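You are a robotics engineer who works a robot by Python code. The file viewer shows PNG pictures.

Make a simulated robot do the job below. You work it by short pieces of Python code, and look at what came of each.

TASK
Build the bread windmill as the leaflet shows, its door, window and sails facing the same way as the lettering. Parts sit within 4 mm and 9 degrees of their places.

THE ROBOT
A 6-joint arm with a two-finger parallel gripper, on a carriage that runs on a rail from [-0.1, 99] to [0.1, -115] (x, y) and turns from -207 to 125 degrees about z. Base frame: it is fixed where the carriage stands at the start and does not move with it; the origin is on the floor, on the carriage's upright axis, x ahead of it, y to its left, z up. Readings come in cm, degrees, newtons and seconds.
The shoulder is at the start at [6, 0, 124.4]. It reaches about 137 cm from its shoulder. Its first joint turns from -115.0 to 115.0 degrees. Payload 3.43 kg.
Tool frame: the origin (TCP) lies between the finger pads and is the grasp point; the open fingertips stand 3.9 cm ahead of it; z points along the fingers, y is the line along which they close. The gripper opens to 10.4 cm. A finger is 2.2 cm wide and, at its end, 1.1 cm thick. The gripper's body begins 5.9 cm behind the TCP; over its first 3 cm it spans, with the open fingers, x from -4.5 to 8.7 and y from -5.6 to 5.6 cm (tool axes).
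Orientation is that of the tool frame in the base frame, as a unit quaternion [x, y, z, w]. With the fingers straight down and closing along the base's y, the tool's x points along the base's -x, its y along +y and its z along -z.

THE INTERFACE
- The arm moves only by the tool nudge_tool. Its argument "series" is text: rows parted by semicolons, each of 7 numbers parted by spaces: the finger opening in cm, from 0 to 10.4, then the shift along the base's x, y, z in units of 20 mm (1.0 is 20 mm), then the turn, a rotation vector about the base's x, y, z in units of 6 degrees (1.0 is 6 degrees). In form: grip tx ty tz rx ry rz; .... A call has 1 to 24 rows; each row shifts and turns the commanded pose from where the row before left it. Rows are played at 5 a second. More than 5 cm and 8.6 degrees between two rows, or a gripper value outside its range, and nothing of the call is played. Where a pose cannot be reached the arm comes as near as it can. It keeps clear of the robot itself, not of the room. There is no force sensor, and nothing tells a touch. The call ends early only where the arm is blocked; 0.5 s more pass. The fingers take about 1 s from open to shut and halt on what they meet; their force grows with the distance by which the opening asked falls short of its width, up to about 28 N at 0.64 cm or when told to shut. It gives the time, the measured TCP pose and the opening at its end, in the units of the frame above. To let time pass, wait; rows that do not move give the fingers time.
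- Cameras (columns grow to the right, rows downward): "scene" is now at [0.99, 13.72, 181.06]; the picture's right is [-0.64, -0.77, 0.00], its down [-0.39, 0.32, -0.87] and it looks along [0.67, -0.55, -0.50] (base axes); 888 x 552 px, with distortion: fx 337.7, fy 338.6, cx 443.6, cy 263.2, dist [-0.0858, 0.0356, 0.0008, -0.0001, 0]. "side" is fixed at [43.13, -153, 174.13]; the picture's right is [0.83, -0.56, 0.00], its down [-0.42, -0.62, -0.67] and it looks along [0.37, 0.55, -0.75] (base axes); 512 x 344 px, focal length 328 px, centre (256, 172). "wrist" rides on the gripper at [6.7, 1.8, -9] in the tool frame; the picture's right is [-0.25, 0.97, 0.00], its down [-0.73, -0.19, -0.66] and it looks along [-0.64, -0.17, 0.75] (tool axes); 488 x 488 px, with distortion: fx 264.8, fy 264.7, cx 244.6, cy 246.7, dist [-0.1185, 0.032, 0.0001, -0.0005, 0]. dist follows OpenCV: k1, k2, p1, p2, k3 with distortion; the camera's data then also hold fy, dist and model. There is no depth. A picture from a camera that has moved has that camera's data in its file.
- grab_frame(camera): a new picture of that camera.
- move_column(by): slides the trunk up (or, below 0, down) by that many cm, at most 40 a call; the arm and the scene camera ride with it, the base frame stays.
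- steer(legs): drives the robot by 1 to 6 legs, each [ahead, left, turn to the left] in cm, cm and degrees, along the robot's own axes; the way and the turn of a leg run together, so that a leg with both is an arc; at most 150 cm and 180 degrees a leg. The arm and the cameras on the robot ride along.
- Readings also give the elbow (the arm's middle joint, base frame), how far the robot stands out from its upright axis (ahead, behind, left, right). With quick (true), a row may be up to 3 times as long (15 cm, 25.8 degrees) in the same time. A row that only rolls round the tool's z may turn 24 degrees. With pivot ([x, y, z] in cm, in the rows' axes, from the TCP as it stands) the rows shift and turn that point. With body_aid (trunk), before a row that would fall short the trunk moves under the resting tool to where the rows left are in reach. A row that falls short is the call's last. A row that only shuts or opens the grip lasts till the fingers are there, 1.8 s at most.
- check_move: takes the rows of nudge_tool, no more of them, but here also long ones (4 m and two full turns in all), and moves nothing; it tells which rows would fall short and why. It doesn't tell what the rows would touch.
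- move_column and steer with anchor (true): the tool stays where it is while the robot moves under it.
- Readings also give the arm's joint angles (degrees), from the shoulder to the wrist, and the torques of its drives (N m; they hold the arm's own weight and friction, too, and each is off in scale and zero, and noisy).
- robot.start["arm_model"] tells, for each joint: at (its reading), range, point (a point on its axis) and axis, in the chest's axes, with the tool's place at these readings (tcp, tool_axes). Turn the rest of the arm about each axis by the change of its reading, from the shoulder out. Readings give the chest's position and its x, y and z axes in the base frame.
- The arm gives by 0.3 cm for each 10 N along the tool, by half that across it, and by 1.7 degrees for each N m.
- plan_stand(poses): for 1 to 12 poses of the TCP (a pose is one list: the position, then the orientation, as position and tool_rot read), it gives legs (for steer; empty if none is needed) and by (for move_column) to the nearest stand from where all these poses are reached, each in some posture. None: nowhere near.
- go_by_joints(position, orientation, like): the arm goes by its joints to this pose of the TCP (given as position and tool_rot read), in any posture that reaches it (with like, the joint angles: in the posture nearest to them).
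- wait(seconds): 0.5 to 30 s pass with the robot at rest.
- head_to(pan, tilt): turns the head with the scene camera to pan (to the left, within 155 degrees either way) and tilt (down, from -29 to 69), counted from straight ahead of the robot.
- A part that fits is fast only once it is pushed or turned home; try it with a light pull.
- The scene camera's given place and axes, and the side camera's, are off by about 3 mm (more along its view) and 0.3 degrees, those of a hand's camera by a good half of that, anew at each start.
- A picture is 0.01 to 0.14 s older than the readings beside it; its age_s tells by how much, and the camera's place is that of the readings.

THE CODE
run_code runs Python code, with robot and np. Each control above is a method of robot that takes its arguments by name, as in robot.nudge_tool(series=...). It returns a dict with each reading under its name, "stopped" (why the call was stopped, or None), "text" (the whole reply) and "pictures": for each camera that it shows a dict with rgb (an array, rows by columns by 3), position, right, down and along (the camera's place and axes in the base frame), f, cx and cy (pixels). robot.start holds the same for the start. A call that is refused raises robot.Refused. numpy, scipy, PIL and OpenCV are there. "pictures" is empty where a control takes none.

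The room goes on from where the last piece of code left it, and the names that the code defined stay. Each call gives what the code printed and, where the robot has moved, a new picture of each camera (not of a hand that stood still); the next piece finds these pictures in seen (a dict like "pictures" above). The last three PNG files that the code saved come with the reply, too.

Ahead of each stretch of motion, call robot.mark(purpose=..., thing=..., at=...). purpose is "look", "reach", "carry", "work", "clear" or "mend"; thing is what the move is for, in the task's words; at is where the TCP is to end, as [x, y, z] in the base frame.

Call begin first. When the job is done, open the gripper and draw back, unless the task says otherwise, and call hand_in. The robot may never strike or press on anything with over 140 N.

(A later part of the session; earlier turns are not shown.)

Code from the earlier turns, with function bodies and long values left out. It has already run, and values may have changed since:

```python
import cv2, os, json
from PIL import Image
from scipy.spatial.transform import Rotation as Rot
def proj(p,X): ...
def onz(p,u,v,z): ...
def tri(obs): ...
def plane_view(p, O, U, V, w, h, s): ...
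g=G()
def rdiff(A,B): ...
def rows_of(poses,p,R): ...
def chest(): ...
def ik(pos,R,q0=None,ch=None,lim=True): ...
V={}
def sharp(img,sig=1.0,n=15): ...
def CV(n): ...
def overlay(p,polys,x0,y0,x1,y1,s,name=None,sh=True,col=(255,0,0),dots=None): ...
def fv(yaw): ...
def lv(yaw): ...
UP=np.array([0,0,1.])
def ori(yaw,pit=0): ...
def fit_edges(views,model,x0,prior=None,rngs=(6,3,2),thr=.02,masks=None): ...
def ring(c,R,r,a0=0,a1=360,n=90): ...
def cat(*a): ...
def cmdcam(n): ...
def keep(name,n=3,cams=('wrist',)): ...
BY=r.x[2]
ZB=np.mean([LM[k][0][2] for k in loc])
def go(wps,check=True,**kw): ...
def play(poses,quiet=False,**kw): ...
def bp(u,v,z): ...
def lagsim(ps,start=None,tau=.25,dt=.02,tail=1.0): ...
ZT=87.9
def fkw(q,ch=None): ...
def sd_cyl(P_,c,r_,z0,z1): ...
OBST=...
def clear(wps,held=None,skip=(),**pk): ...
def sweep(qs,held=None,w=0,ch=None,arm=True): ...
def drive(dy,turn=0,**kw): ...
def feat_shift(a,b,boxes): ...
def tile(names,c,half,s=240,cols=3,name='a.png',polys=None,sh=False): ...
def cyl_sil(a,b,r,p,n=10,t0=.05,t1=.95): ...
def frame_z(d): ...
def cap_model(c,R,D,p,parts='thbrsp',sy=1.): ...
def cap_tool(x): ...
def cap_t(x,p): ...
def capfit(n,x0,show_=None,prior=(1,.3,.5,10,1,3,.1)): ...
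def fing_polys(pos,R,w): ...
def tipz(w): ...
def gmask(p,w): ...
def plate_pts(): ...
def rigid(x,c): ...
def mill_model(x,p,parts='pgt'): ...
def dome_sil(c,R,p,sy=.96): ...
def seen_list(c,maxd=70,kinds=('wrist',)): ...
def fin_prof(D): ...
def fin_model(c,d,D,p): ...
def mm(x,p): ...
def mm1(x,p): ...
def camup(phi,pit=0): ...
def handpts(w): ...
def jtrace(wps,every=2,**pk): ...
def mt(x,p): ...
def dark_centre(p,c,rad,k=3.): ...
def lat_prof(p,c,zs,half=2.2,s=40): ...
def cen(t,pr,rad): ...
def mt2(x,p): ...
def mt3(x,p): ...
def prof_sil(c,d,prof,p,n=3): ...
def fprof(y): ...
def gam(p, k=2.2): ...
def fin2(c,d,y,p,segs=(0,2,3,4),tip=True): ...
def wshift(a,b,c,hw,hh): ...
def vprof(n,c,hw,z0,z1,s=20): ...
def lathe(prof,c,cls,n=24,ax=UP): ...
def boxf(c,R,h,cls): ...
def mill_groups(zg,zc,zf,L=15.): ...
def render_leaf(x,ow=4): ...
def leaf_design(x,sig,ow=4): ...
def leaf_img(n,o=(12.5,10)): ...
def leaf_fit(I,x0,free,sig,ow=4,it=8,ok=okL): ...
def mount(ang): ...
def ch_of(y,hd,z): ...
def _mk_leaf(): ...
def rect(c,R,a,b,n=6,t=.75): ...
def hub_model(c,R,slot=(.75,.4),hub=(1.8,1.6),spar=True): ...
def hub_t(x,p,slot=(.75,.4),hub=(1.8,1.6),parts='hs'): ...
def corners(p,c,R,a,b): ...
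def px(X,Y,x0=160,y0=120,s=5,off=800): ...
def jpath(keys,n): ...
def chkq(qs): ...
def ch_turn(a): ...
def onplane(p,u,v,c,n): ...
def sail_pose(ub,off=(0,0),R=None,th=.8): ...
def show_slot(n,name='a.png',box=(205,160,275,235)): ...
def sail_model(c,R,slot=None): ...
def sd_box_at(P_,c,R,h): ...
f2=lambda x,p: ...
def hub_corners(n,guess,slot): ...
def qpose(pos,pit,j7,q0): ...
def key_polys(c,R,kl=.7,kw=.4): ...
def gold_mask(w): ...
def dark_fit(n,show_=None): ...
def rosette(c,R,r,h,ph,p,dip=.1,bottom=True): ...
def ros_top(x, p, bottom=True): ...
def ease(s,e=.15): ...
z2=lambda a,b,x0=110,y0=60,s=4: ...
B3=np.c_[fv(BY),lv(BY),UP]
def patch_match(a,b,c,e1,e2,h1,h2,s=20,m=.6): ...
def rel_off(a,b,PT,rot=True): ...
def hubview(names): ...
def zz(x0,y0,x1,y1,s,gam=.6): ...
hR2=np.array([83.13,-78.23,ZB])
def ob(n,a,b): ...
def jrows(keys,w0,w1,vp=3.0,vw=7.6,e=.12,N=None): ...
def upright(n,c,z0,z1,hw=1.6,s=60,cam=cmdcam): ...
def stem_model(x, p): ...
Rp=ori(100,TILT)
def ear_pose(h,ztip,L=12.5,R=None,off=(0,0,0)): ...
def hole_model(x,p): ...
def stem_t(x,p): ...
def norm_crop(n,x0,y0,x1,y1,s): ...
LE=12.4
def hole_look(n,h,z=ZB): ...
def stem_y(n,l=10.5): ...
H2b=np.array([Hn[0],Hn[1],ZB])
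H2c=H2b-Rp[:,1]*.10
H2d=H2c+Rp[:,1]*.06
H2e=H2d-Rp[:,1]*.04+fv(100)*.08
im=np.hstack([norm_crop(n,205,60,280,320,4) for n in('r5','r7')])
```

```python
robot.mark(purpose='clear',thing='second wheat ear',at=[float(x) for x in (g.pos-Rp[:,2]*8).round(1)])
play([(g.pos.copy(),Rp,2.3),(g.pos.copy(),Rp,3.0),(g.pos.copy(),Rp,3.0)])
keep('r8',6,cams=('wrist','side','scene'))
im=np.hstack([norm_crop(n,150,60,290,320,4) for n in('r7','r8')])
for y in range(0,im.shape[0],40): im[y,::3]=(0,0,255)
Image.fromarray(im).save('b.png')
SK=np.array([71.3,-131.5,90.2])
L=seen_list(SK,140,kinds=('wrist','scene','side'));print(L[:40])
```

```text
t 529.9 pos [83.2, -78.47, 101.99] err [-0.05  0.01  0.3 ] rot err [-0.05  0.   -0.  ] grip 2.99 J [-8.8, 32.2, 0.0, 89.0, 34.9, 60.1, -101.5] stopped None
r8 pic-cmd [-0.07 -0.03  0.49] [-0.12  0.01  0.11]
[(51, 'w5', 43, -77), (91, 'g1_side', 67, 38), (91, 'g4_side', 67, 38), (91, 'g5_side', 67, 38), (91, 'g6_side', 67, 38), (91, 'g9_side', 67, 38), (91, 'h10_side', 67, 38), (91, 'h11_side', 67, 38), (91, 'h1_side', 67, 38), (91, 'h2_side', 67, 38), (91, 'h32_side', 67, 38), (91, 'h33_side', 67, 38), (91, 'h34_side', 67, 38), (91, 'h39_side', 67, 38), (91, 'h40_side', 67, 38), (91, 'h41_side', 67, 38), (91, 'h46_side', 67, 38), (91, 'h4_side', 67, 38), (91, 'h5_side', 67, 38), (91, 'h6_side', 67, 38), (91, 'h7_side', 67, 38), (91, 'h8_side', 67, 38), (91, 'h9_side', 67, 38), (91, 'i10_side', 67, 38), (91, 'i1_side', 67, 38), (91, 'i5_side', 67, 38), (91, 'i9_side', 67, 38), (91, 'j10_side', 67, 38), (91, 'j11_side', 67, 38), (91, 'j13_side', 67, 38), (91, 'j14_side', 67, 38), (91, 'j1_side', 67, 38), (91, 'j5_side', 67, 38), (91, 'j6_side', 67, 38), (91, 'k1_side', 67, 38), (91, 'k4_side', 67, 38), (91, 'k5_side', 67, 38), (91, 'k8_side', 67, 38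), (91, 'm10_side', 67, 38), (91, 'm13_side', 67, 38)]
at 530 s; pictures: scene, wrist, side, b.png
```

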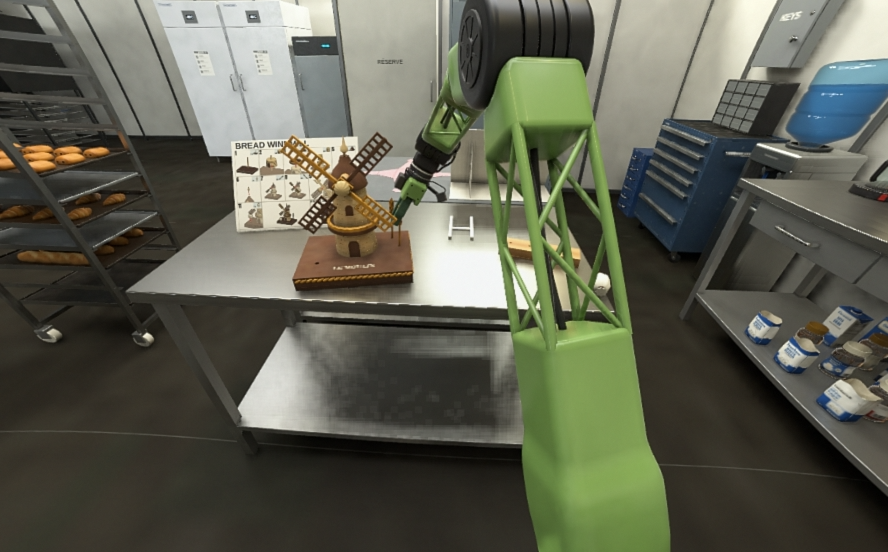

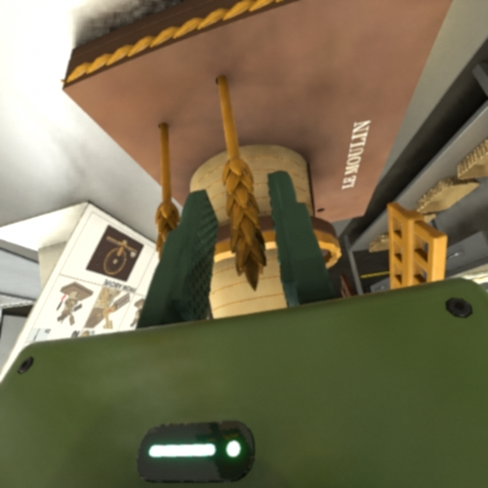

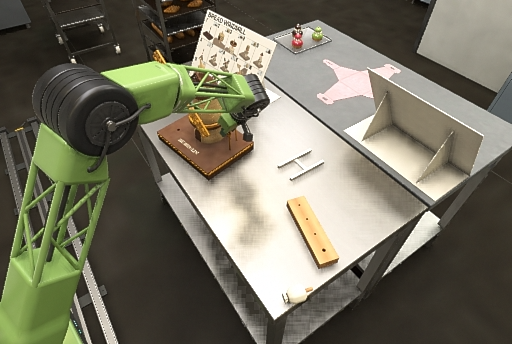

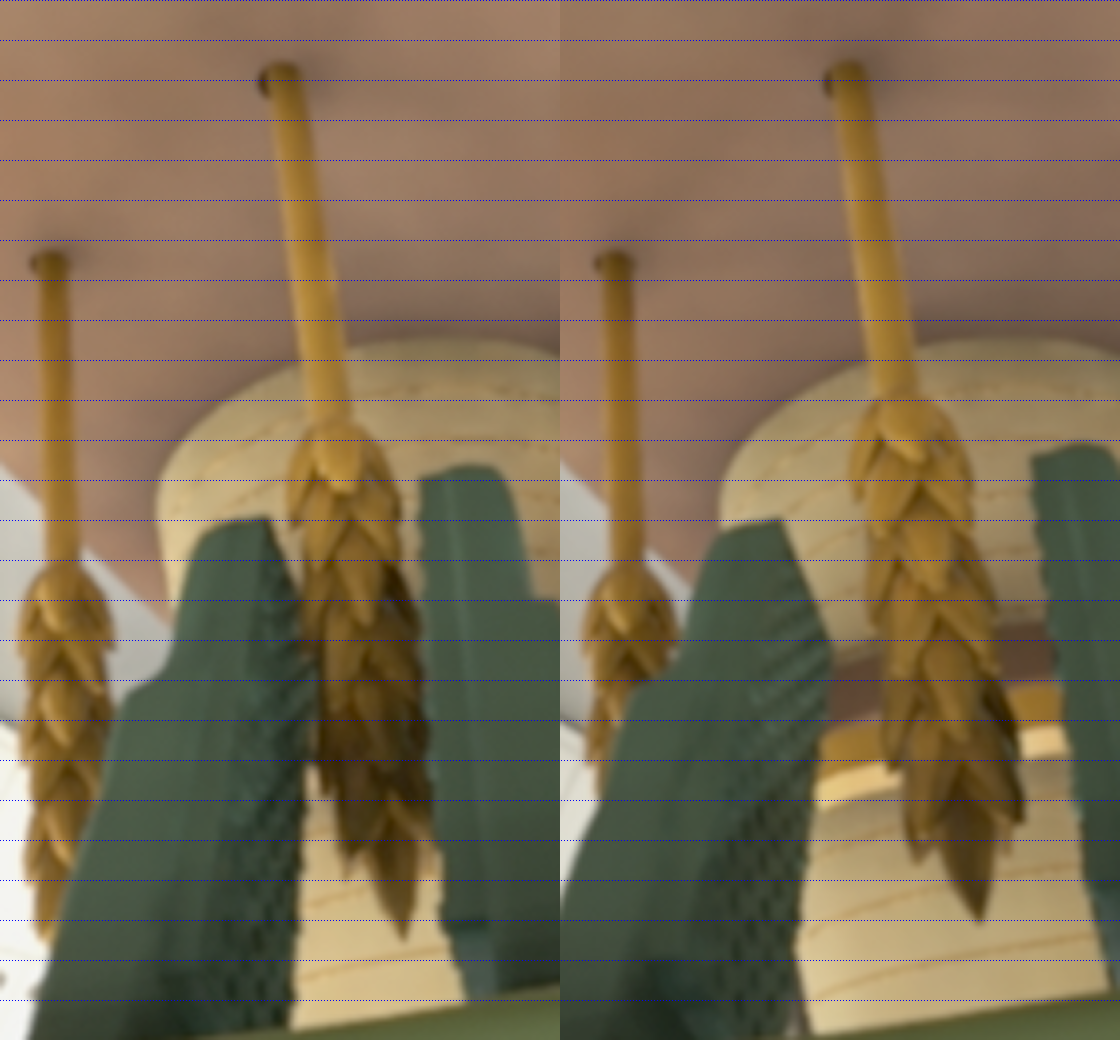

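```python
Ls=[l for l in L if 'scene' in l[1]];print(Ls)
tile(['w5','r8_side','q1_side','p1_scene','r8_scene']+[Ls[0][1]],SK,7,s=420,name='a.png')
```

```text
[(94, 'q0_scene', 32, -27), (94, 'q5_scene', 32, -27), (94, 'r1_scene', 32, -27), (94, 'r3_scene', 32, -27), (94, 'r8_scene', 32, -27), (101, 'o1_scene', 30, -41), (101, 'p1_scene', 30, -41), (104, 'n1_scene', 29, -40), (105, 'm1_scene', 29, -39), (106, 'p2_scene', 28, -38), (106, 'p4_scene', 28, -38), (106, 'p5_scene', 28, -38), (106, 'p6_scene', 28, -38), (106, 'p7_scene', 28, -38), (106, 'p8_scene', 28, -38), (106, 'p9_scene', 28, -38), (106, 'w10_scene', 31, -40), (106, 'w11_scene', 31, -40), (106, 'w14_scene', 31, -40), (106, 'w15_scene', 31, -40), (106, 'w16_scene', 31, -40), (106, 'w18_scene', 31, -40), (106, 'w19_scene', 31, -40), (106, 'w5_scene', 31, -40), (106, 'w7_scene', 31, -40), (106, 'w8_scene', 31, -40), (106, 'w9_scene', 31, -40), (107, 'm10_scene', 28, -38), (107, 'm13_scene', 28, -38), (107, 'm6_scene', 28, -38), (107, 'm9_scene', 28, -38), (107, 'n11_scene', 28, -38), (107, 'n5_scene', 28, -38), (108, 'g5_scene', 37, -41), (108, 'g6_scene', 37, -41), (108, 'g9_scene', 37, -41), (108, 'h1_scene', 37, -41), (108, 'h2_scene', 37, -41), (112, 'g1_scene', 35, -40), (112, 'g4_scene', 35, -40), (112, 'w20_scene', 35, -40), (112, 'w21_scene', 35, -40), (112, 'w23_scene', 35, -40), (112, 'w24_scene', 35, -40), (112, 'w25_scene', 35, -40), (112, 'w27_scene', 35, -40), (112, 'w29_scene', 35, -40), (112, 'w30_scene', 35, -40), (112, 'w31_scene', 35, -40), (112, 'w34_scene', 35, -40), (112, 'w37_scene', 35, -40), (112, 'w38_scene', 35, -40), (118, 'h10_scene', 33, -43), (118, 'h4_scene', 33, -43), (118, 'h5_scene', 33, -43), (118, 'h6_scene', 33, -43), (118, 'h7_scene', 33, -43), (118, 'h9_scene', 33, -43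), (120, 'h39_scene', 35, -45), (120, 'h40_scene', 35, -45), (120, 'h41_scene', 35, -45), (120, 'h42_scene', 35, -45), (120, 'h43_scene', 35, -45), (120, 'h44_scene', 35, -45), (120, 'w4_scene', 27, -49), (122, 'k1_scene', 35, -47), (122, 'k4_scene', 35, -47), (122, 'k5_scene', 35, -47), (122, 'k6_scene', 35, -47), (122, 'k7_scene', 35, -47), (122, 'k8_scene', 35, -47), (126, 'h32_scene', 40, -44), (126, 'h33_scene', 40, -44), (126, 'h34_scene', 40, -44), (127, 'h11_scene', 39, -43), (134, 'w3_scene', 24, -55), (140, 'h46_scene', 30, -56), (140, 'i10_scene', 30, -56), (140, 'i1_scene', 30, -56), (140, 'i5_scene', 30, -56), (140, 'i9_scene', 30, -56)]
at 530 s; pictures: a.png
```

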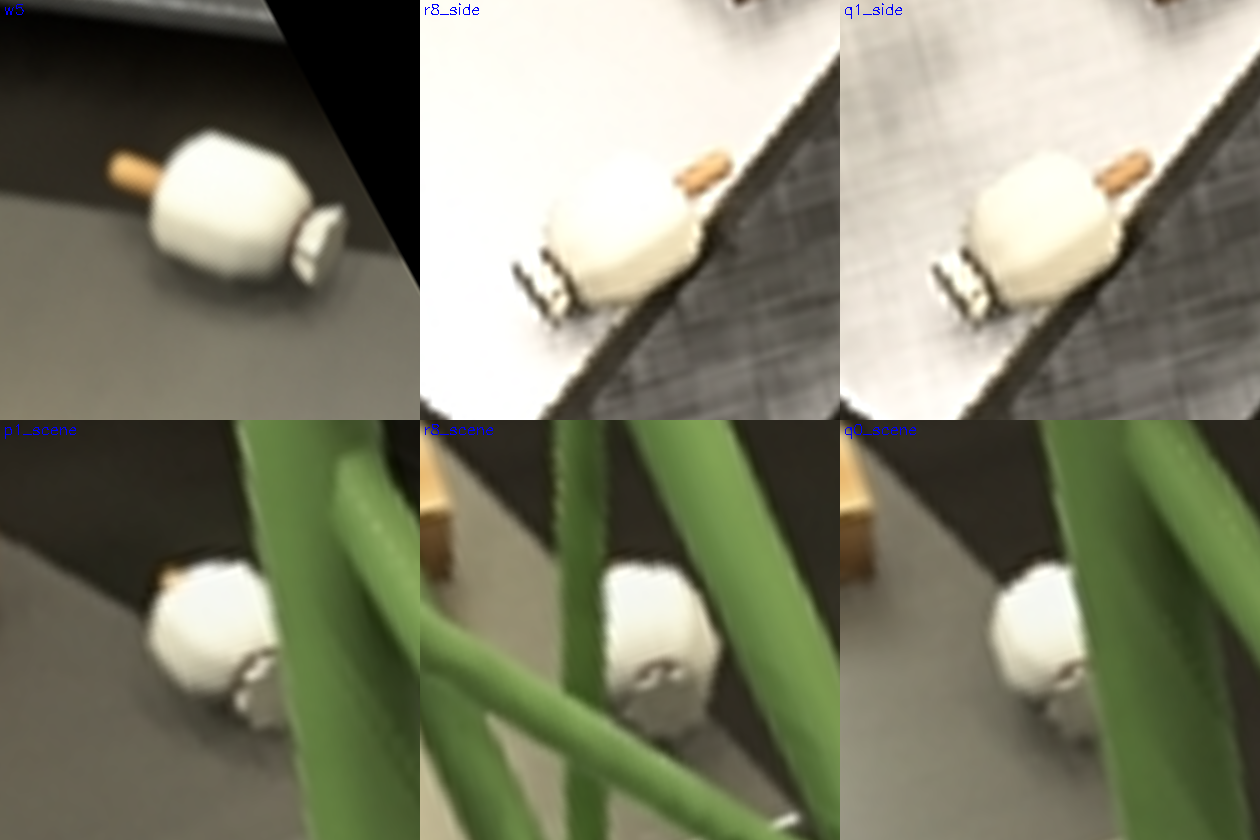

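```python
def tr(n,a,b,c=SK,half=7,s=420):
    p=CV(n);o=np.array(p['position']);d=c-o;D=np.linalg.norm(d);d/=D
    r=np.cross(d,UP);r/=np.linalg.norm(r);dn=np.cross(d,r);k=s/(2*half)
    X=c+r*((a%s)/k-half)+dn*((b%s)/k-half);u,v=proj(p,X[None])[0];return (p,u,v)
tip=tri([tr('w5',112,166),tr('q1_side',1150,162)]);print('peg tip',tip)
nk=tri([tr('w5',328,246),tr('q1_side',953,293)]);print('top',nk)
d=tip[0]-nk[0];print(np.linalg.norm(d),np.degrees(np.arctan2(d[1],d[0])),np.degrees(np.arcsin(d[2]/np.linalg.norm(d))))
def sack_prof(x): # s from the body's bottom (0) towards the neck
    return [(0,x[0]),(x[1],x[2]),(x[3],x[4]),(x[5],x[6]),(x[7],x[8])]
ims=[]
A_=nk[0];B_=tip[0];dd=(A_-B_)/np.linalg.norm(A_-B_)
for n in ('w5','q1_side'):
    p=CV(n);o=np.array(p['position']);v=(A_+B_)/2-o;l=np.cross(v,dd);l/=np.linalg.norm(l);s=70
    im=plane_view(p,B_-dd*1-l*3.5,dd,l,11,7,s).copy()
    for t in range(0,11): cv2.line(im,((t+1)*s,0),((t+1)*s,im.shape[0]),(0,120,255),1);cv2.putText(im,str(t),((t+1)*s+2,12),0,.45,(255,0,0),1)
    for t in range(-3,4): cv2.line(im,(0,int((3.5+t)*s)),(im.shape[1],int((3.5+t)*s)),(0,120,255),1)
    ims.append(im)
Image.fromarray(np.vstack(ims)).save('a.png')
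```

```text
peg tip (array([  74.97, -133.04,   90.04]), [0.16, 0.16])
top (array([  67.11, -130.76,   90.09]), [0.08, 0.08])
8.184922711544825 -16.21454568152575 -0.39209542938065167
at 530 s; pictures: a.png
```

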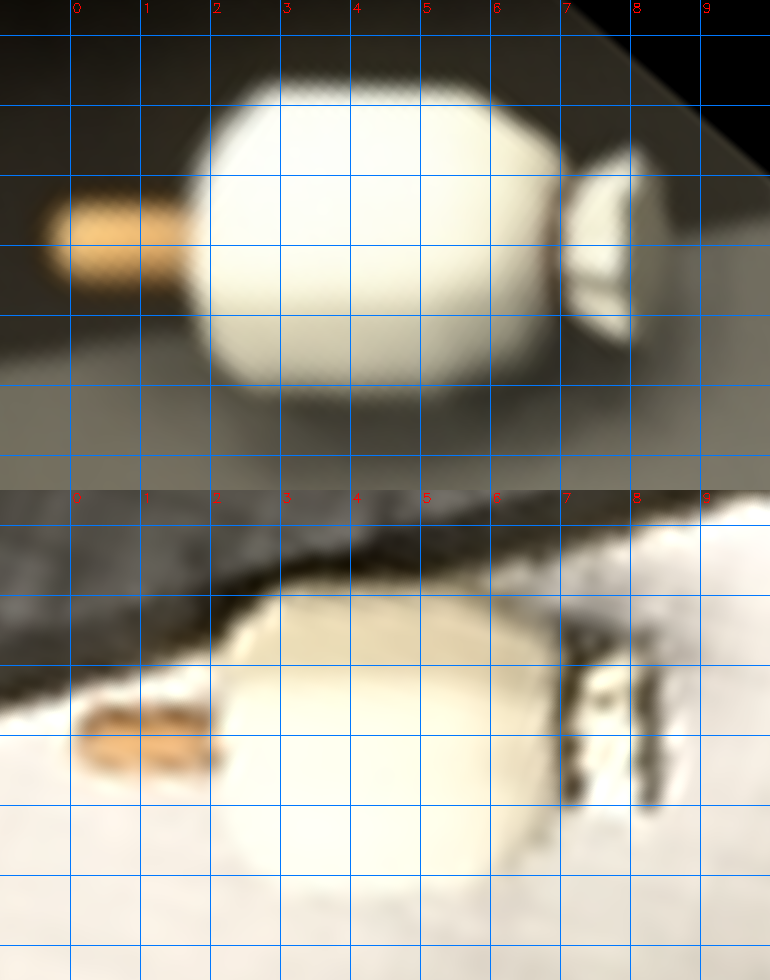

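```python
ims=[]
for n in ('p2','p3','p9'):
    p=cmdcam(n);s=50
    im=plane_view(p,bp(-8.55,14,108),-lv(BY),-UP,9,9,s).copy()
    for t in range(10):
        cv2.line(im,(t*s,0),(t*s,450),(0,120,255),1);cv2.putText(im,str(14-t),(t*s+2,12),0,.4,(255,0,0),1)
        cv2.line(im,(0,t*s),(450,t*s),(0,120,255),1);cv2.putText(im,str(108-t),(2,t*s-2),0,.4,(255,0,0),1)
    ims.append(im)
    X=onz(p,*dark_centre(p,np.array([72.63,-57.89,ZB]),9,k=5),ZB);print(n,X.round(2),((X-bp(0,0,0))@B3).round(2))
Image.fromarray(np.hstack(ims)).save('a.png')
SA=-16.2;PIT=35
SC=np.array([74.97,-133.04,90.07])-fv(SA)*4.6
for cy in(-113.4,-114.8):
  for roll in(0,5,8):
    Rs=Rot.from_rotvec(fv(SA)*np.radians(-roll)).as_matrix()@camup(SA,90-PIT)
    ch=ch_of(cy,-9,84.5)
    print(cy,roll,Rs[:,2].round(2),[ik(SC-Rs[:,2]*k,Rs,[3,20,0,120,-20,12,-150],ch,lim=False)[0][[0,1,3,4,5,6]].round().tolist() for k in(1.8,10)])
hL=np.array([72.63,-57.89,ZB]);Rk=ori(BY,90-PIT)
for cy,hd in((-72,11),(-80,19),(-90,28)):
    print(cy,[ik(hL+UP*z-Rk[:,2]*1.8-fv(BY)*b,Rk,[0,20,0,120,0,-15,0],ch_of(cy,hd,84.5))[0][[0,1,3,4,5,6]].round().tolist() for z,b in((2.45,0),(5,0),(6,7))])
```

```text
p2 [ 72.58 -57.75  91.9 ] [-7.51 10.12 91.9 ]
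p3 [ 72.51 -57.65  91.9 ] [-7.56 10.23 91.9 ]
p9 [ 72.45 -57.72  91.9 ] [-7.62 10.17 91.9 ]
-113.4 0 [ 0.55 -0.16 -0.82] [[6.0, 20.0, 132.0, 6.0, -7.0, -185.0], [6.0, 12.0, 133.0, 71.0, -1.0, -250.0]]
-113.4 5 [ 0.53 -0.23 -0.82] [[4.0, 20.0, 132.0, 39.0, -9.0, -219.0], [3.0, 12.0, 133.0, -92.0, 6.0, -88.0]]
-113.4 8 [ 0.52 -0.27 -0.81] [[3.0, 20.0, 132.0, -129.0, 11.0, -52.0], [2.0, 12.0, 133.0, -91.0, 10.0, -89.0]]
-114.8 0 [ 0.55 -0.16 -0.82] [[4.0, 20.0, 132.0, 12.0, -8.0, -190.0], [4.0, 12.0, 134.0, 77.0, -2.0, -255.0]]
-114.8 5 [ 0.53 -0.23 -0.82] [[3.0, 20.0, 132.0, -137.0, 10.0, -42.0], [1.0, 12.0, 133.0, -91.0, 7.0, -87.0]]
-114.8 8 [ 0.52 -0.27 -0.81] [[2.0, 20.0, 132.0, -126.0, 12.0, -53.0], [-0.0, 12.0, 133.0, -90.0, 11.0, -88.0]]
-72 [[-0.0, 19.0, 138.0, 0.0, -32.0, -0.0], [-0.0, 17.0, 137.0, 0.0, -28.0, -0.0], [-0.0, 12.0, 144.0, 0.0, -30.0, -0.0]]
-80 [[-0.0, 20.0, 136.0, 13.0, -31.0, -6.0], [-0.0, 18.0, 134.0, 14.0, -28.0, -8.0], [-1.0, 13.0, 141.0, 16.0, -30.0, -8.0]]
-90 [[0.0, 22.0, 131.0, 29.0, -30.0, -15.0], [0.0, 20.0, 130.0, 32.0, -27.0, -19.0], [-2.0, 15.0, 137.0, 33.0, -30.0, -18.0]]
at 530 s; pictures: a.png
```

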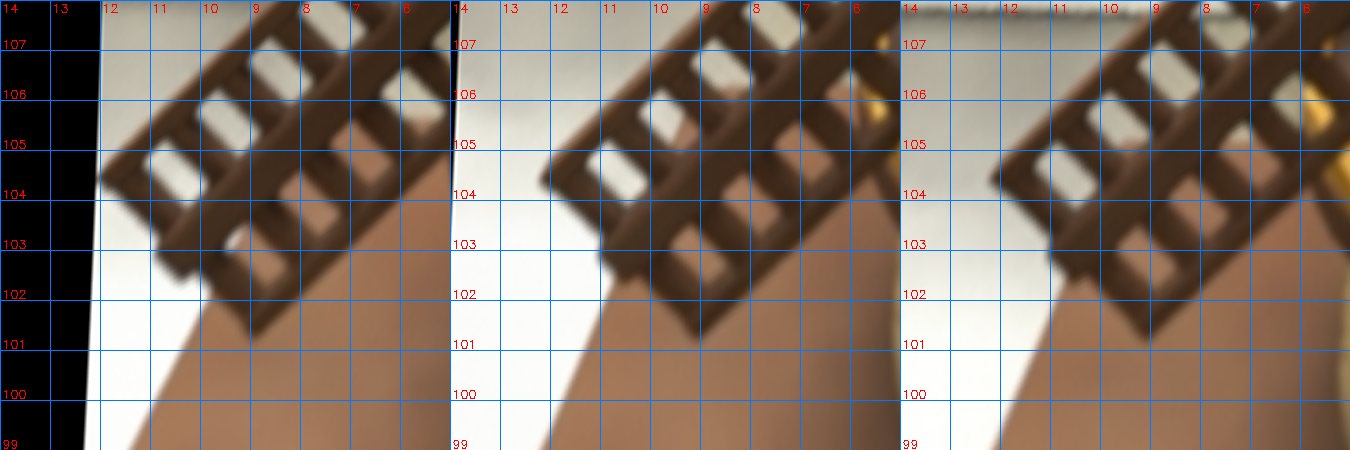

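```python
PIT=40
Rs=camup(SA,90-PIT);Rk=ori(BY,90-PIT)
SC=np.array([74.97,-133.04,90.07])-fv(SA)*4.55
GS=SC-Rs[:,2]*1.8;HS=GS-fv(SA)*5.5+UP*6.5
cz=chest()[0][2]
chS=ch_of(-100,-20,cz)
qH,e=ik(HS,Rs,[5,12,0,135,-40,-10,-140],chS);qG,e2=ik(GS,Rs,qH,chS);print(qH.round(1),e,qG.round(1),e2)
OBST['ear2']=lambda P_:sd_cyl(P_,hR2[:2]+[0,-.25],.9,91.9,104.9)
qn,_=ik(g.pos,g.R,g.last['joint angles'])
q1,_=ik(g.pos-Rp[:,2]*3.5,Rp,qn);q2,_=ik(g.pos-Rp[:,2]*7.5,Rp,q1)
print(qn.round(),q1.round(),q2.round())
q3=np.array([-1,21,0,103,22,46,-104.]);q4=np.array([3,13,0,124,-12,8,-122.])
qs=jpath([qn,q1,q2,q3,q4,qH],24)
for q in qs:
    p,R=fkw(q);print(q[[0,1,3,4,5,6]].round(1),p.round(1),R[:,2].round(2))
_=sweep(qs[2:],None,4)
x_,y_,h_=g.last['robot x, y, heading']
chs=[ch_of(y_+(-100-y_)*t,h_+(-20-h_)*t,cz) for t in np.linspace(0,1,12)]
_=sweep([qH]*12,None,6.2,chs)
```

```text
[   8.    14.7    0.   131.6  -53.1   -9.4 -136.4] 3.149246950741069e-06 [   6.8   22.8    0.   129.1  -31.   -13.3 -157.9] 5.12658605999449e-06
[  -9.   32.    0.   89.   35.   60. -102.] [  -8.   31.    0.   87.   34.   63. -101.] [  -6.   30.    0.   85.   33.   67. -100.]
[  -8.9   32.4   89.1   35.    59.9 -101.6] [ 83.2 -78.5 101.7] [-0.09  0.49 -0.87]
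[  -7.5   31.    87.    33.9   63.4 -100.6] [ 83.6 -80.4 105.1] [-0.09  0.49 -0.87]
[ -6.2  29.9  85.   32.8  66.6 -99.7] [ 83.9 -82.3 108.3] [-0.08  0.49 -0.87]
[ -5.2  28.6  85.8  31.6  65.7 -99.9] [ 83.7 -84.3 109.2] [-0.05  0.48 -0.88]
[  -4.3   27.2   88.    30.3   63.4 -100.3] [ 83.2 -86.4 109.3] [-0.02  0.46 -0.89]
[  -3.5   25.8   90.9   28.8   60.3 -100.9] [ 82.3 -88.4 108.7] [ 0.02  0.43 -0.9 ]
[  -2.7   24.4   94.4   27.2   56.4 -101.6] [ 81.3 -90.5 107.7] [ 0.06  0.4  -0.92]
[  -2.    23.    98.    25.4   52.4 -102.5] [ 80.1 -92.6 106.6] [ 0.1   0.36 -0.93]
[  -1.4   21.7  101.3   23.4   48.3 -103.4] [ 79.  -94.6 105.6] [ 0.13  0.32 -0.94]
[  -0.8   20.6  104.    21.1   44.6 -104.4] [ 78.2 -96.4 105. ] [ 0.17  0.28 -0.94]
[  -0.3   19.4  106.6   18.5   40.7 -105.7] [ 77.4 -98.2 104.5] [ 0.22  0.24 -0.95]
[   0.2   18.2  109.2   15.5   36.3 -107.4] [ 76.6 -99.9 104.2] [ 0.27  0.2  -0.94]
[   0.6   17.   111.8   12.1   31.8 -109.3] [  75.9 -101.5  103.9] [ 0.32  0.15 -0.93]
[   1.    15.8  114.4    8.3   27.1 -111.5] [  75.2 -103.1  103.8] [ 0.38  0.11 -0.92]
[   1.3   14.8  116.9    4.2   22.4 -113.8] [  74.5 -104.4  103.7] [ 0.43  0.08 -0.9 ]
[   1.8   13.9  119.2   -0.2   17.8 -116.2] [  74.  -105.6  103.5] [ 0.48  0.05 -0.87]
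[   2.2   13.3  121.3   -4.9   13.5 -118.7] [  73.5 -106.6  103.3] [ 0.53  0.03 -0.85]
[   2.8   13.   123.3   -9.9    9.5 -121.1] [  73.2 -107.5  102.9] [ 0.56  0.02 -0.83]
[   3.4   13.   125.   -15.3    5.9 -123.4] [  72.9 -108.2  102.3] [ 0.59  0.02 -0.81]
[   4.1   13.1  126.6  -21.5    2.5 -125.8] [  72.6 -108.9  101.7] [ 0.62  0.02 -0.79]
[   5.    13.3  128.   -28.6   -0.7 -128.3] [  72.3 -109.4  101. ] [ 0.63  0.04 -0.77]
[   5.9   13.6  129.4  -36.3   -3.8 -130.9] [  71.9 -109.8  100.2] [ 0.64  0.06 -0.76]
[   6.9   14.   130.6  -44.5   -6.7 -133.6] [  71.5 -110.    99.2] [ 0.64  0.09 -0.76]
[   8.    14.7  131.6  -53.1   -9.4 -136.4] [  70.9 -110.2   97.9] [ 0.63  0.13 -0.77]
{'table': (7.2, 21), 'base': (13.5, 0), 'post': (13.3, 0), 't1': (11.1, 0), 't2': (8.8, 0), 'holder': (12.0, 21), 'sack': (14.7, 21), 'cap': (8.4, 0), 'gallery': (8.6, 0), 'finial': (14.6, 0), 'dsail': (6.7, 0), 'gsail': (5.0, 0), 'button': (14.6, 0), 'ear1': (3.7, 0), 'ear2': (2.2, 0)}
{'table': (6.9, 0), 'holder': (10.6, 4), 'sack': (2.0, 8), 'legs': (9.8, 7)}
at 530 s; pictures: none, as the robot has not moved
```

```python
ps=jrows([qn,q1,q2,q3,q4,qH],3.0,6.2,vp=2.6,vw=7.6,e=.14)
print(len(ps),robot.check_move(series='; '.join(rows_of(ps[:24],g.pos,g.R)))['text'][:300])
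sim=lagsim(ps,dt=.05);ws=np.interp([s[0]-.1 for s in sim],np.arange(len(ps)+1)*.2,[g.grip]+[a[2] for a in ps])
print({k:round(min(float(OBST[k](p+handpts(w)@R.T).min()) for (t,p,R),w in zip(sim,ws)),2) for k in('ear1','ear2','gsail','dsail','gallery','table','holder')})
```

```text
28 every row is in reach
{'ear1': 1.11, 'ear2': 0.51, 'gsail': 3.62, 'dsail': 5.55, 'gallery': 3.07, 'table': 6.94, 'holder': 11.24}
at 530 s; pictures: scene, wrist, side
```

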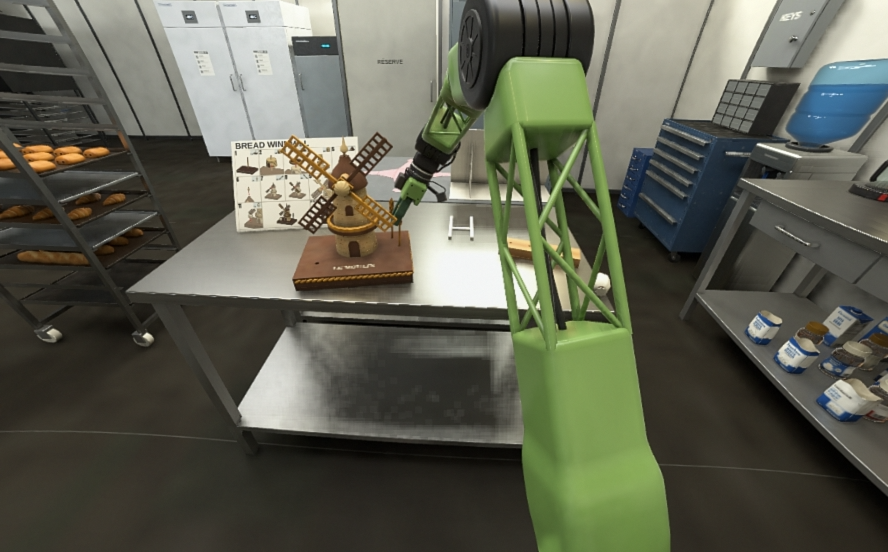

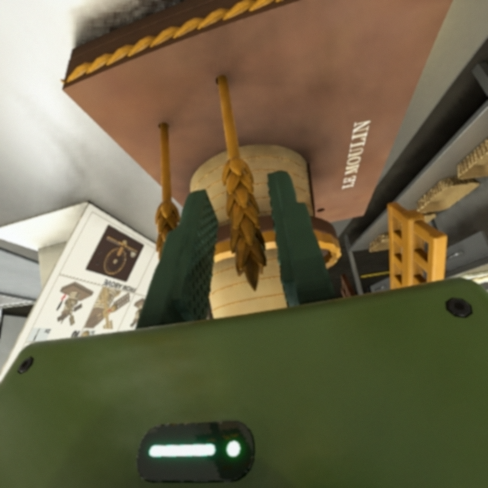

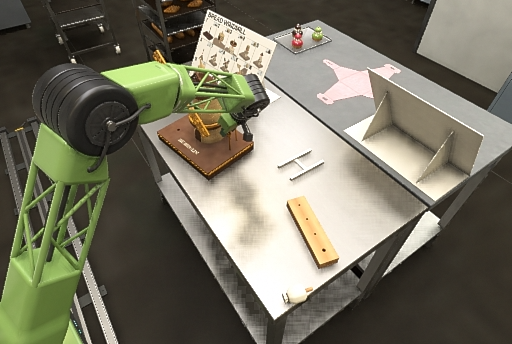

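```python
ps=jrows([qn,q1,q2,q3,q4,qH],3.0,6.2,vp=3.0,vw=8.2,e=.12,N=24)
R_=rows_of(ps,g.pos,g.R);M=np.array([[float(a) for a in r.split()] for r in R_]);print(np.linalg.norm(M[:,1:4],axis=1).max()*2,np.linalg.norm(M[:,4:],axis=1).max()*6)
t=robot.check_move(series='; '.join(R_))['text'];print(t[:100])
sim=lagsim(ps,dt=.05);ws=np.interp([s[0]-.1 for s in sim],np.arange(len(ps)+1)*.2,[g.grip]+[a[2] for a in ps])
cl={k:round(min(float(OBST[k](p+handpts(w)@R.T).min()) for (t_,p,R),w in zip(sim,ws)),2) for k in('ear1','ear2','gsail','table')};print(cl)
if 'every row' in t and np.linalg.norm(M[:,4:],axis=1).max()*6<8.55 and cl['ear2']>.4:
    robot.mark(purpose='reach',thing='sack',at=[float(x) for x in GS.round(1)])
    play(ps)
    keep('s0',3,cams=('wrist','scene','side'))
```

```text
3.0787792775709013 8.402848145718211
every row is in reach
{'ear1': 1.12, 'ear2': 0.5, 'gsail': 3.62, 'table': 6.94}
t 535.4 pos [70.72, -110.03, 98.17] err [-0.23  0.13  0.22] rot err [-0.13  0.02 -0.16] grip 6.18 J [8.1, 14.4, 0.0, 131.7, -53.1, -9.2, -136.3] stopped None
s0 pic-cmd [-0.05  0.09  0.19] [-0.29 -0.13 -0.11]
at 535 s; pictures: scene, wrist, side
```

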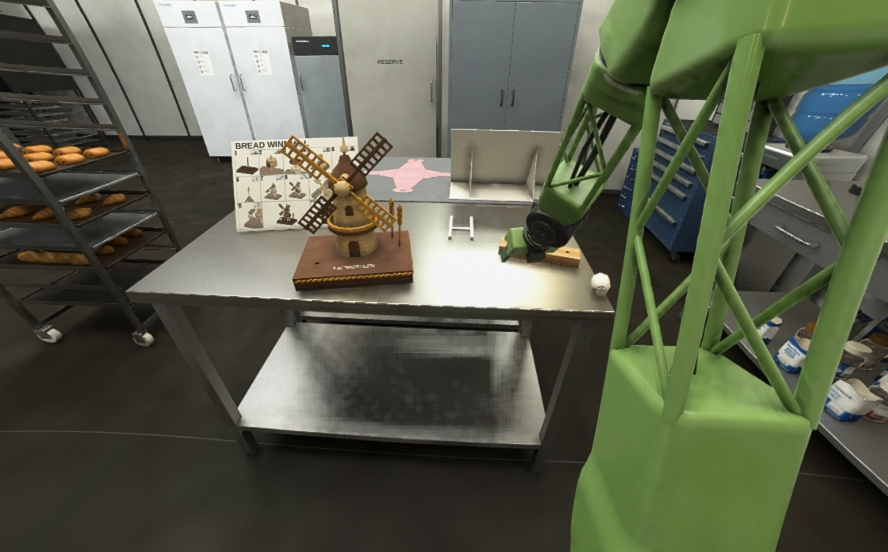

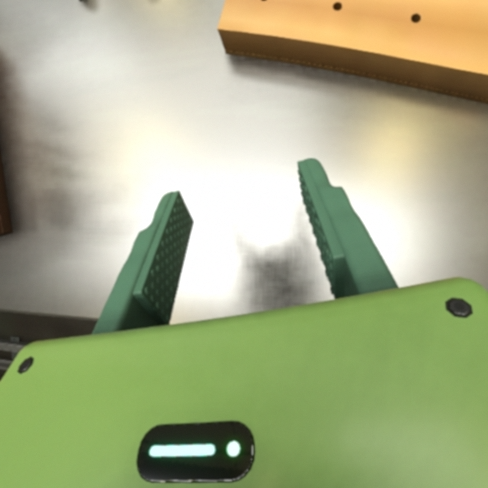

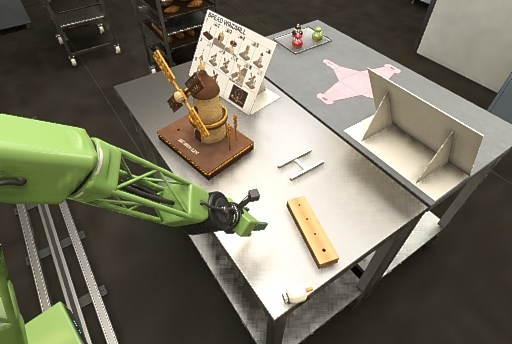

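```python
print({k:v for k,v in g.last.items() if 'stand' in k or 'out' in k})
x_,y_,h_=g.last['robot x, y, heading']
drive(-100-y_,-20-h_)
print(g.pos-HS,rdiff(g.R,Rs))
keep('s1',5,cams=('wrist','side'))
p=cmdcam('s1')
def sack_polys(tip,d,p):
    pr=[(0,.5),(2.15,.5)];pb=[(2.15,1.4),(2.9,2.25),(5.7,2.25),(7.0,1.0),(8.2,1.4)]
    F=frame_z(d);cl=lambda r:np.vstack([r,r[:1]])
    return [cl(ring(tip+d*s,F,r,n=24)[0]) for s,r in pr+pb]
overlay(p,sack_polys(np.array([74.97,-133.04,90.07]),-fv(SA),p),120,80,360,320,4,'a.png')
```

```text
{"joints allow a turn about the tool's z of": [310.0, -40.0], 'stands out': [73.5, 29.2, 235.2, 26.1]}
drive [-0.14, -99.54, -19.9] [64.1, -129.6, 98.22] None 6.18 
[-0.11  0.31  0.27] [ 0.15 -0.08  0.5 ]
s1 pic-cmd [ 0.13  0.01 -0.06] [-0.17 -0.07  0.09]
at 537 s; pictures: scene, wrist, side, a.png
```

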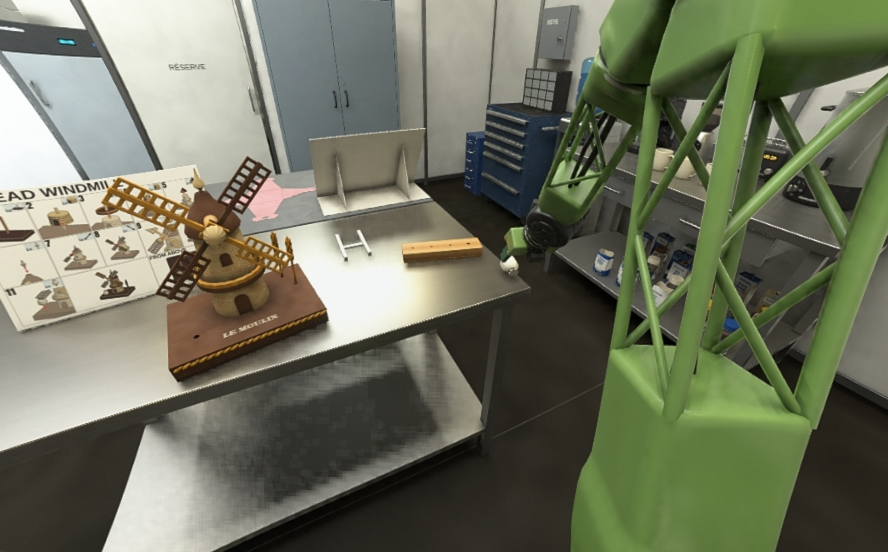

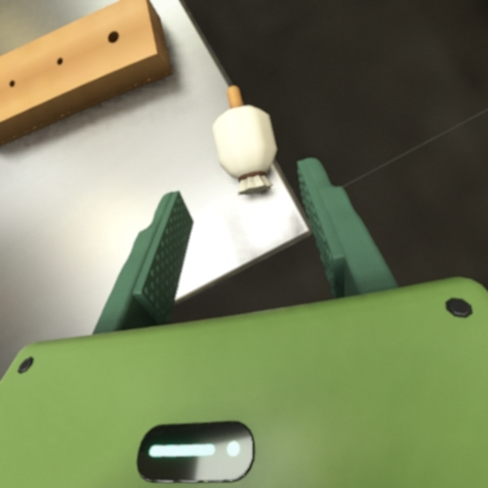

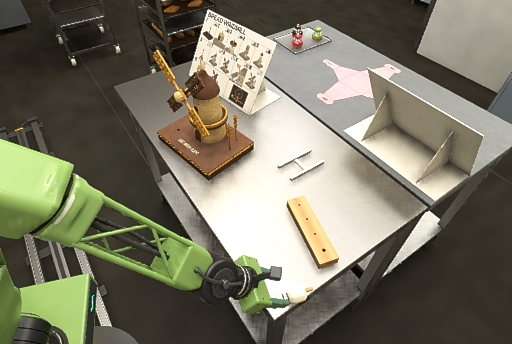

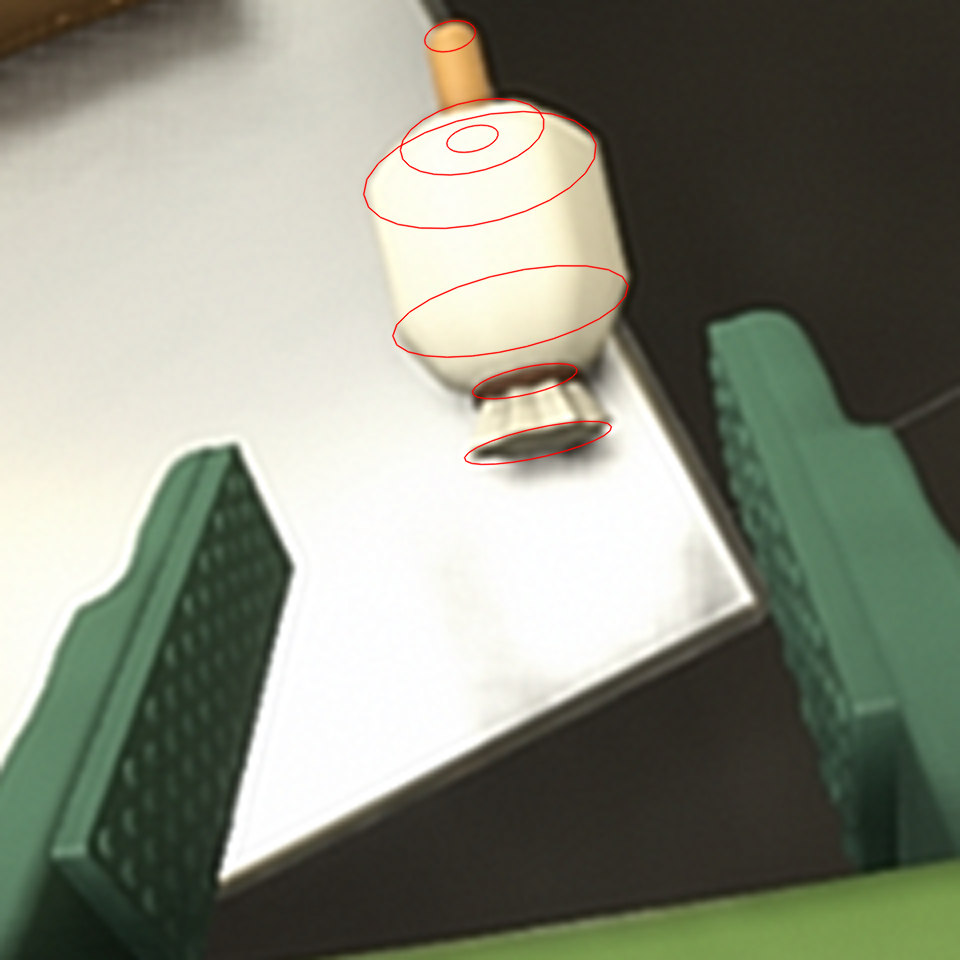

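```python
def gam(im,lo,hi): return (np.clip((im.astype(float)-lo)/(hi-lo),0,1)*255).astype(np.uint8)
a=cv2.resize(gam(V['s1']['rgb'][80:200,200:290],150,255),None,fx=7,fy=7,interpolation=cv2.INTER_CUBIC)
p=CV('s0_scene');uv=proj(p,SK[None])[0].round().astype(int)
b=cv2.resize(V['s0_scene']['rgb'][uv[1]-15:uv[1]+15,uv[0]-15:uv[0]+15],None,fx=14,fy=14,interpolation=cv2.INTER_CUBIC)
im=V['leaf1']['rgb'][::-1,::-1]
c=cv2.resize(sharp(im,1,10)[425:450,316:341],(420,420),interpolation=cv2.INTER_CUBIC)
Image.fromarray(np.hstack([a,np.vstack([b,c])])).save('a.png')
# leaflet pictures with the closest look at the top view
cT=onplane(CV('leaf1'),398/2.5,124/2.5,np.array([101.66,-62.35,ZT]),np.cross(np.array([95.1,-20.9,ZT])-np.array([101.66,-62.35,ZT]),np.array([9.7,1.5,26.6])));print(cT,seen_list(cT,45))
```

```text
[101.19 -50.09  91.82] [(38, 'leaf1', 48, -19), (38, 'w37', 23, 57), (40, 'w38', 26, 57), (41, 'q10', 21, 69), (41, 'q11', 21, 69), (41, 'q9', 22, 70), (42, 'i10', 43, 30), (42, 'q7', 24, 70), (42, 'q8', 23, 69), (43, 'h43', 12, 50), (43, 'q5', 26, 70), (43, 'q6', 25, 70)]
at 537 s; pictures: a.png
```

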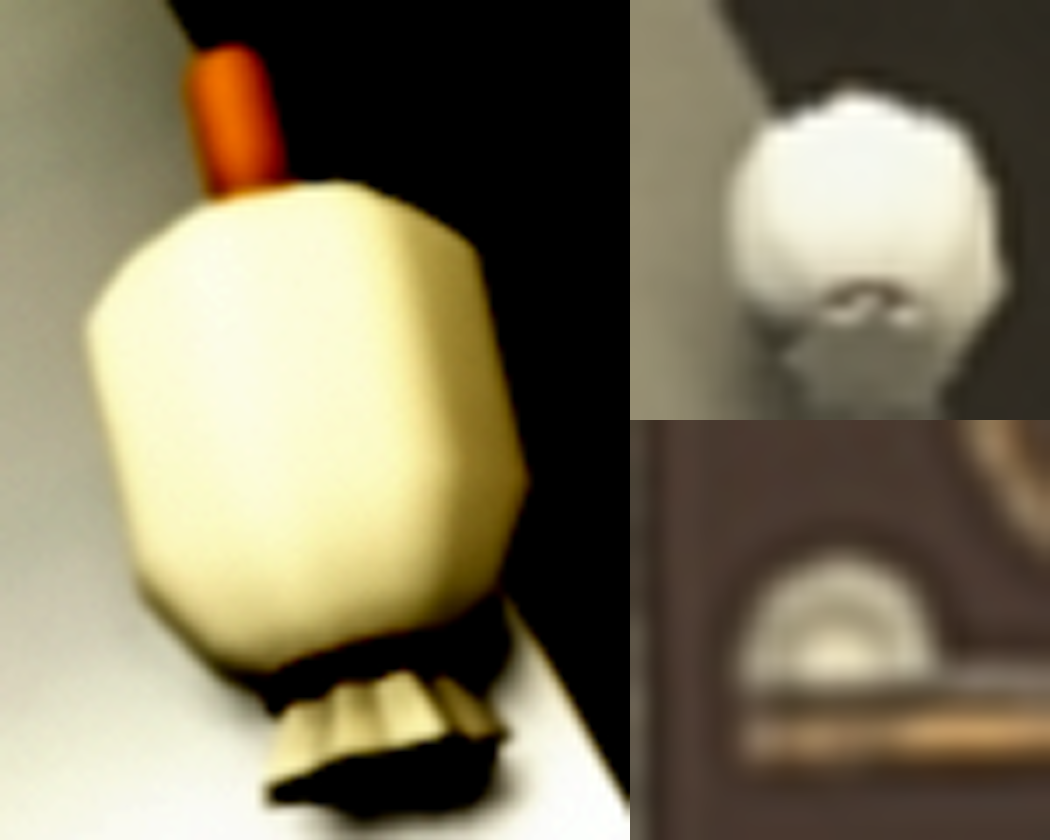

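```python
def sack_model(x,p):
    # x: peg tip (3), azimuth, elevation, peg radius, body radius, flare radius
    d=-(fv(x[3])*np.cos(np.radians(x[4]))+UP*np.sin(np.radians(x[4])));t=np.array(x[:3])
    return cat(cyl_sil(t+d*.45,t+d*1.3,x[5],p,n=6,t0=0,t1=1),cyl_sil(t+d*3.2,t+d*5.4,x[6],p,n=8,t0=0,t1=1),cyl_sil(t+d*7.85,t+d*8.05,x[7],p,n=2,t0=0,t1=1))
x,sd,ne,md=fit_edges([cmdcam('s1')],sack_model,[74.97,-133.04,90.1,SA,0,.5,2.25,1.3],prior=[.1,.3,.05,3,.3,.1,.2,.2],rngs=(3,2,2));print(x.round(2).tolist(),sd.round(2),ne,md)
SC=x[:3]-fv(x[3])*4.55;print(SC)
SA2=float(np.clip(x[3],SA-2,SA+2));Rs=camup(SA2,90-PIT)
GS=SC-Rs[:,2]*1.8-Rs[:,1]*.03
wps=[(GS-fv(SA2)*2.2+UP*2.6,Rs,6.2,1.8),(GS,Rs,5.7,.9)]
clear(wps,skip=('sack',));_=jtrace(wps)
```

```text
[74.97, -132.98, 90.1, -14.33, 0.03, 0.48, 2.15, 1.21] [0.1  0.03 0.05 0.18 0.3  0.01 0.01 0.04] 30 0.07774920565643487
[  70.56 -131.85   90.1 ]
9 rows; clearance {'table': (0.54, 2.8), 'legs': (4.1, 2.7)}
0 [  64.4 -129.7   97.9] [   8.   15.  131.  -52.   -9. -137.] 
2 [  66.2 -130.5   95.6] [   8.   18.  131.  -48.  -11. -143.] 
4 [  67.8 -131.1   93.5] [   8.   20.  130.  -44.  -13. -147.] 
6 [  68.9 -131.4   92.1] [   8.   22.  129.  -40.  -14. -151.] 
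8 [  69.4 -131.5   91.5] [   8.   23.  129.  -39.  -14. -153.]
at 537 s; pictures: none, as the robot has not moved
```

```python
SA2=-14.6;Rs=camup(SA2,90-PIT);GS=SC-Rs[:,2]*1.8-Rs[:,1]*.03
go([(GS-fv(SA2)*2.2+UP*2.6,Rs,6.2,1.8),(GS,Rs,5.7,.9)],sm=2)
keep('s2',5,cams=('wrist','side'))
p=cmdcam('s2')
x,sd,ne,md=fit_edges([p],sack_model,[74.97,-132.98,90.1,SA2,0,.48,2.15,1.25],prior=[.1,.3,.05,3,.3,.1,.2,.2],rngs=(4,2,2),masks=[gmask(None,5.7)]);print(x.round(2).tolist(),sd.round(2),ne,md)
print('centre in tool',Rs.T@(x[:3]-fv(x[3])*4.55-g.pos))
overlay(p,sack_polys(x[:3],-fv(x[3]),p),140,70,350,310,4,'a.png')
```

```text
t 539.6 pos [69.47, -131.49, 91.36] err [ 0.02  0.04 -0.12] rot err [0.14 0.01 0.1 ] grip 5.79 J [7.8, 22.9, 0.0, 128.9, -38.7, -13.9, -152.4] stopped None
s2 pic-cmd [ 0.03 -0.02  0.04] [ 0.   -0.01  0.11]
[74.97, -133.05, 90.1, -15.04, 0.02, 0.47, 2.19, 1.12] [0.1  0.03 0.05 0.13 0.3  0.01 0.01 0.02] 26 0.08464523128329518
centre in tool [0.01 0.04 1.81]
at 540 s; pictures: scene, wrist, side, a.png
```

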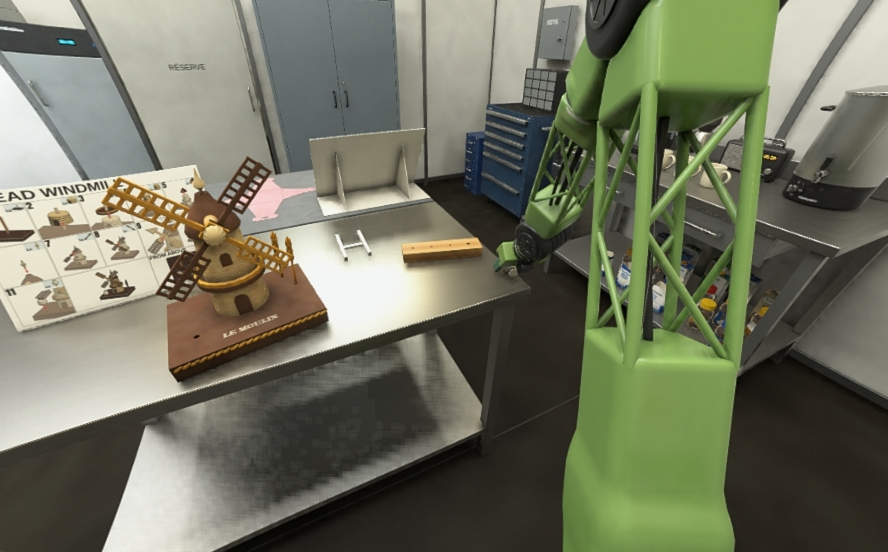

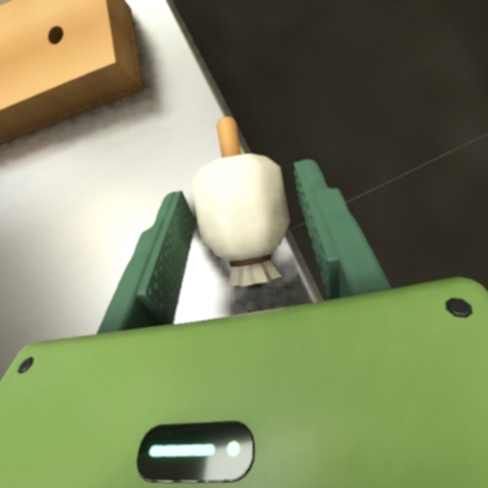

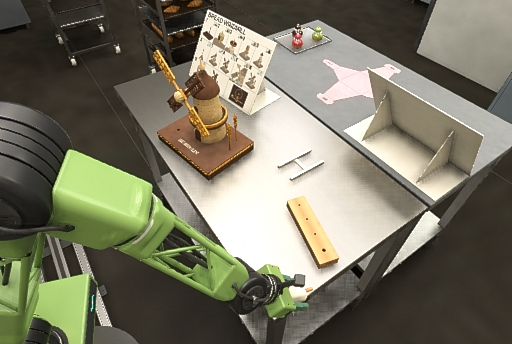

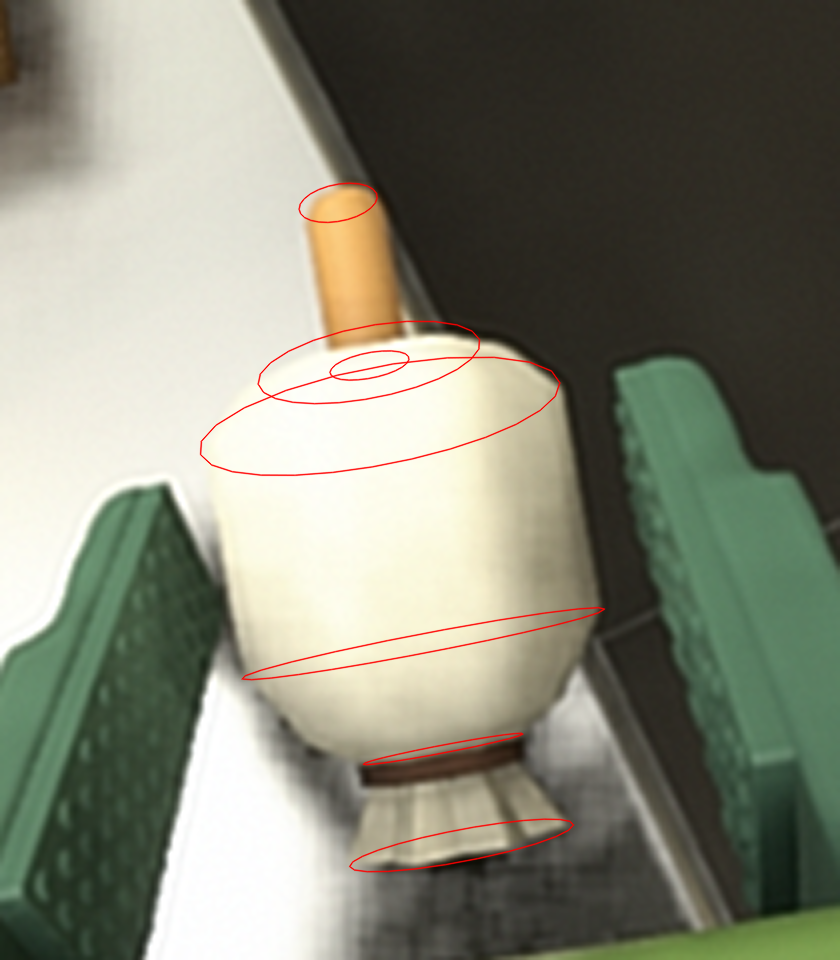

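```python
play([(g.pos.copy(),Rs,w) for w in (5.2,4.8,4.3,4.3,4.3)])
keep('s3',5,cams=('wrist',))
p=cmdcam('s3');print(g.last['grip_width'])
x,sd,ne,md=fit_edges([p],sack_model,[74.97,-133.05,90.1,SA2,0,.48,2.15,1.25],prior=[.1,.3,.05,3,.3,.1,.2,.2],rngs=(4,2,2),masks=[gmask(None,4.4)]);print(x.round(2).tolist(),sd.round(2),ne,md)
Image.fromarray(np.hstack([cv2.resize(V[n]['rgb'][100:310,165:325],None,fx=4,fy=4,interpolation=cv2.INTER_CUBIC) for n in('s2','s3')])).save('a.png')
```

```text
t 540.9 pos [69.47, -131.48, 91.35] err [ 0.02  0.05 -0.13] rot err [0.14 0.01 0.1 ] grip 4.33 J [7.8, 22.9, 0.0, 128.9, -38.7, -13.9, -152.4] stopped None
s3 pic-cmd [ 0.03 -0.01  0.04] [ 0.   -0.    0.11]
4.33
[74.97, -132.97, 90.1, -14.47, -0.0, 0.47, 2.15, 1.35] [0.1  0.03 0.05 0.11 0.3  0.01 0.2  0.01] 14 0.012682309114416177
at 541 s; pictures: scene, wrist, side, a.png
```

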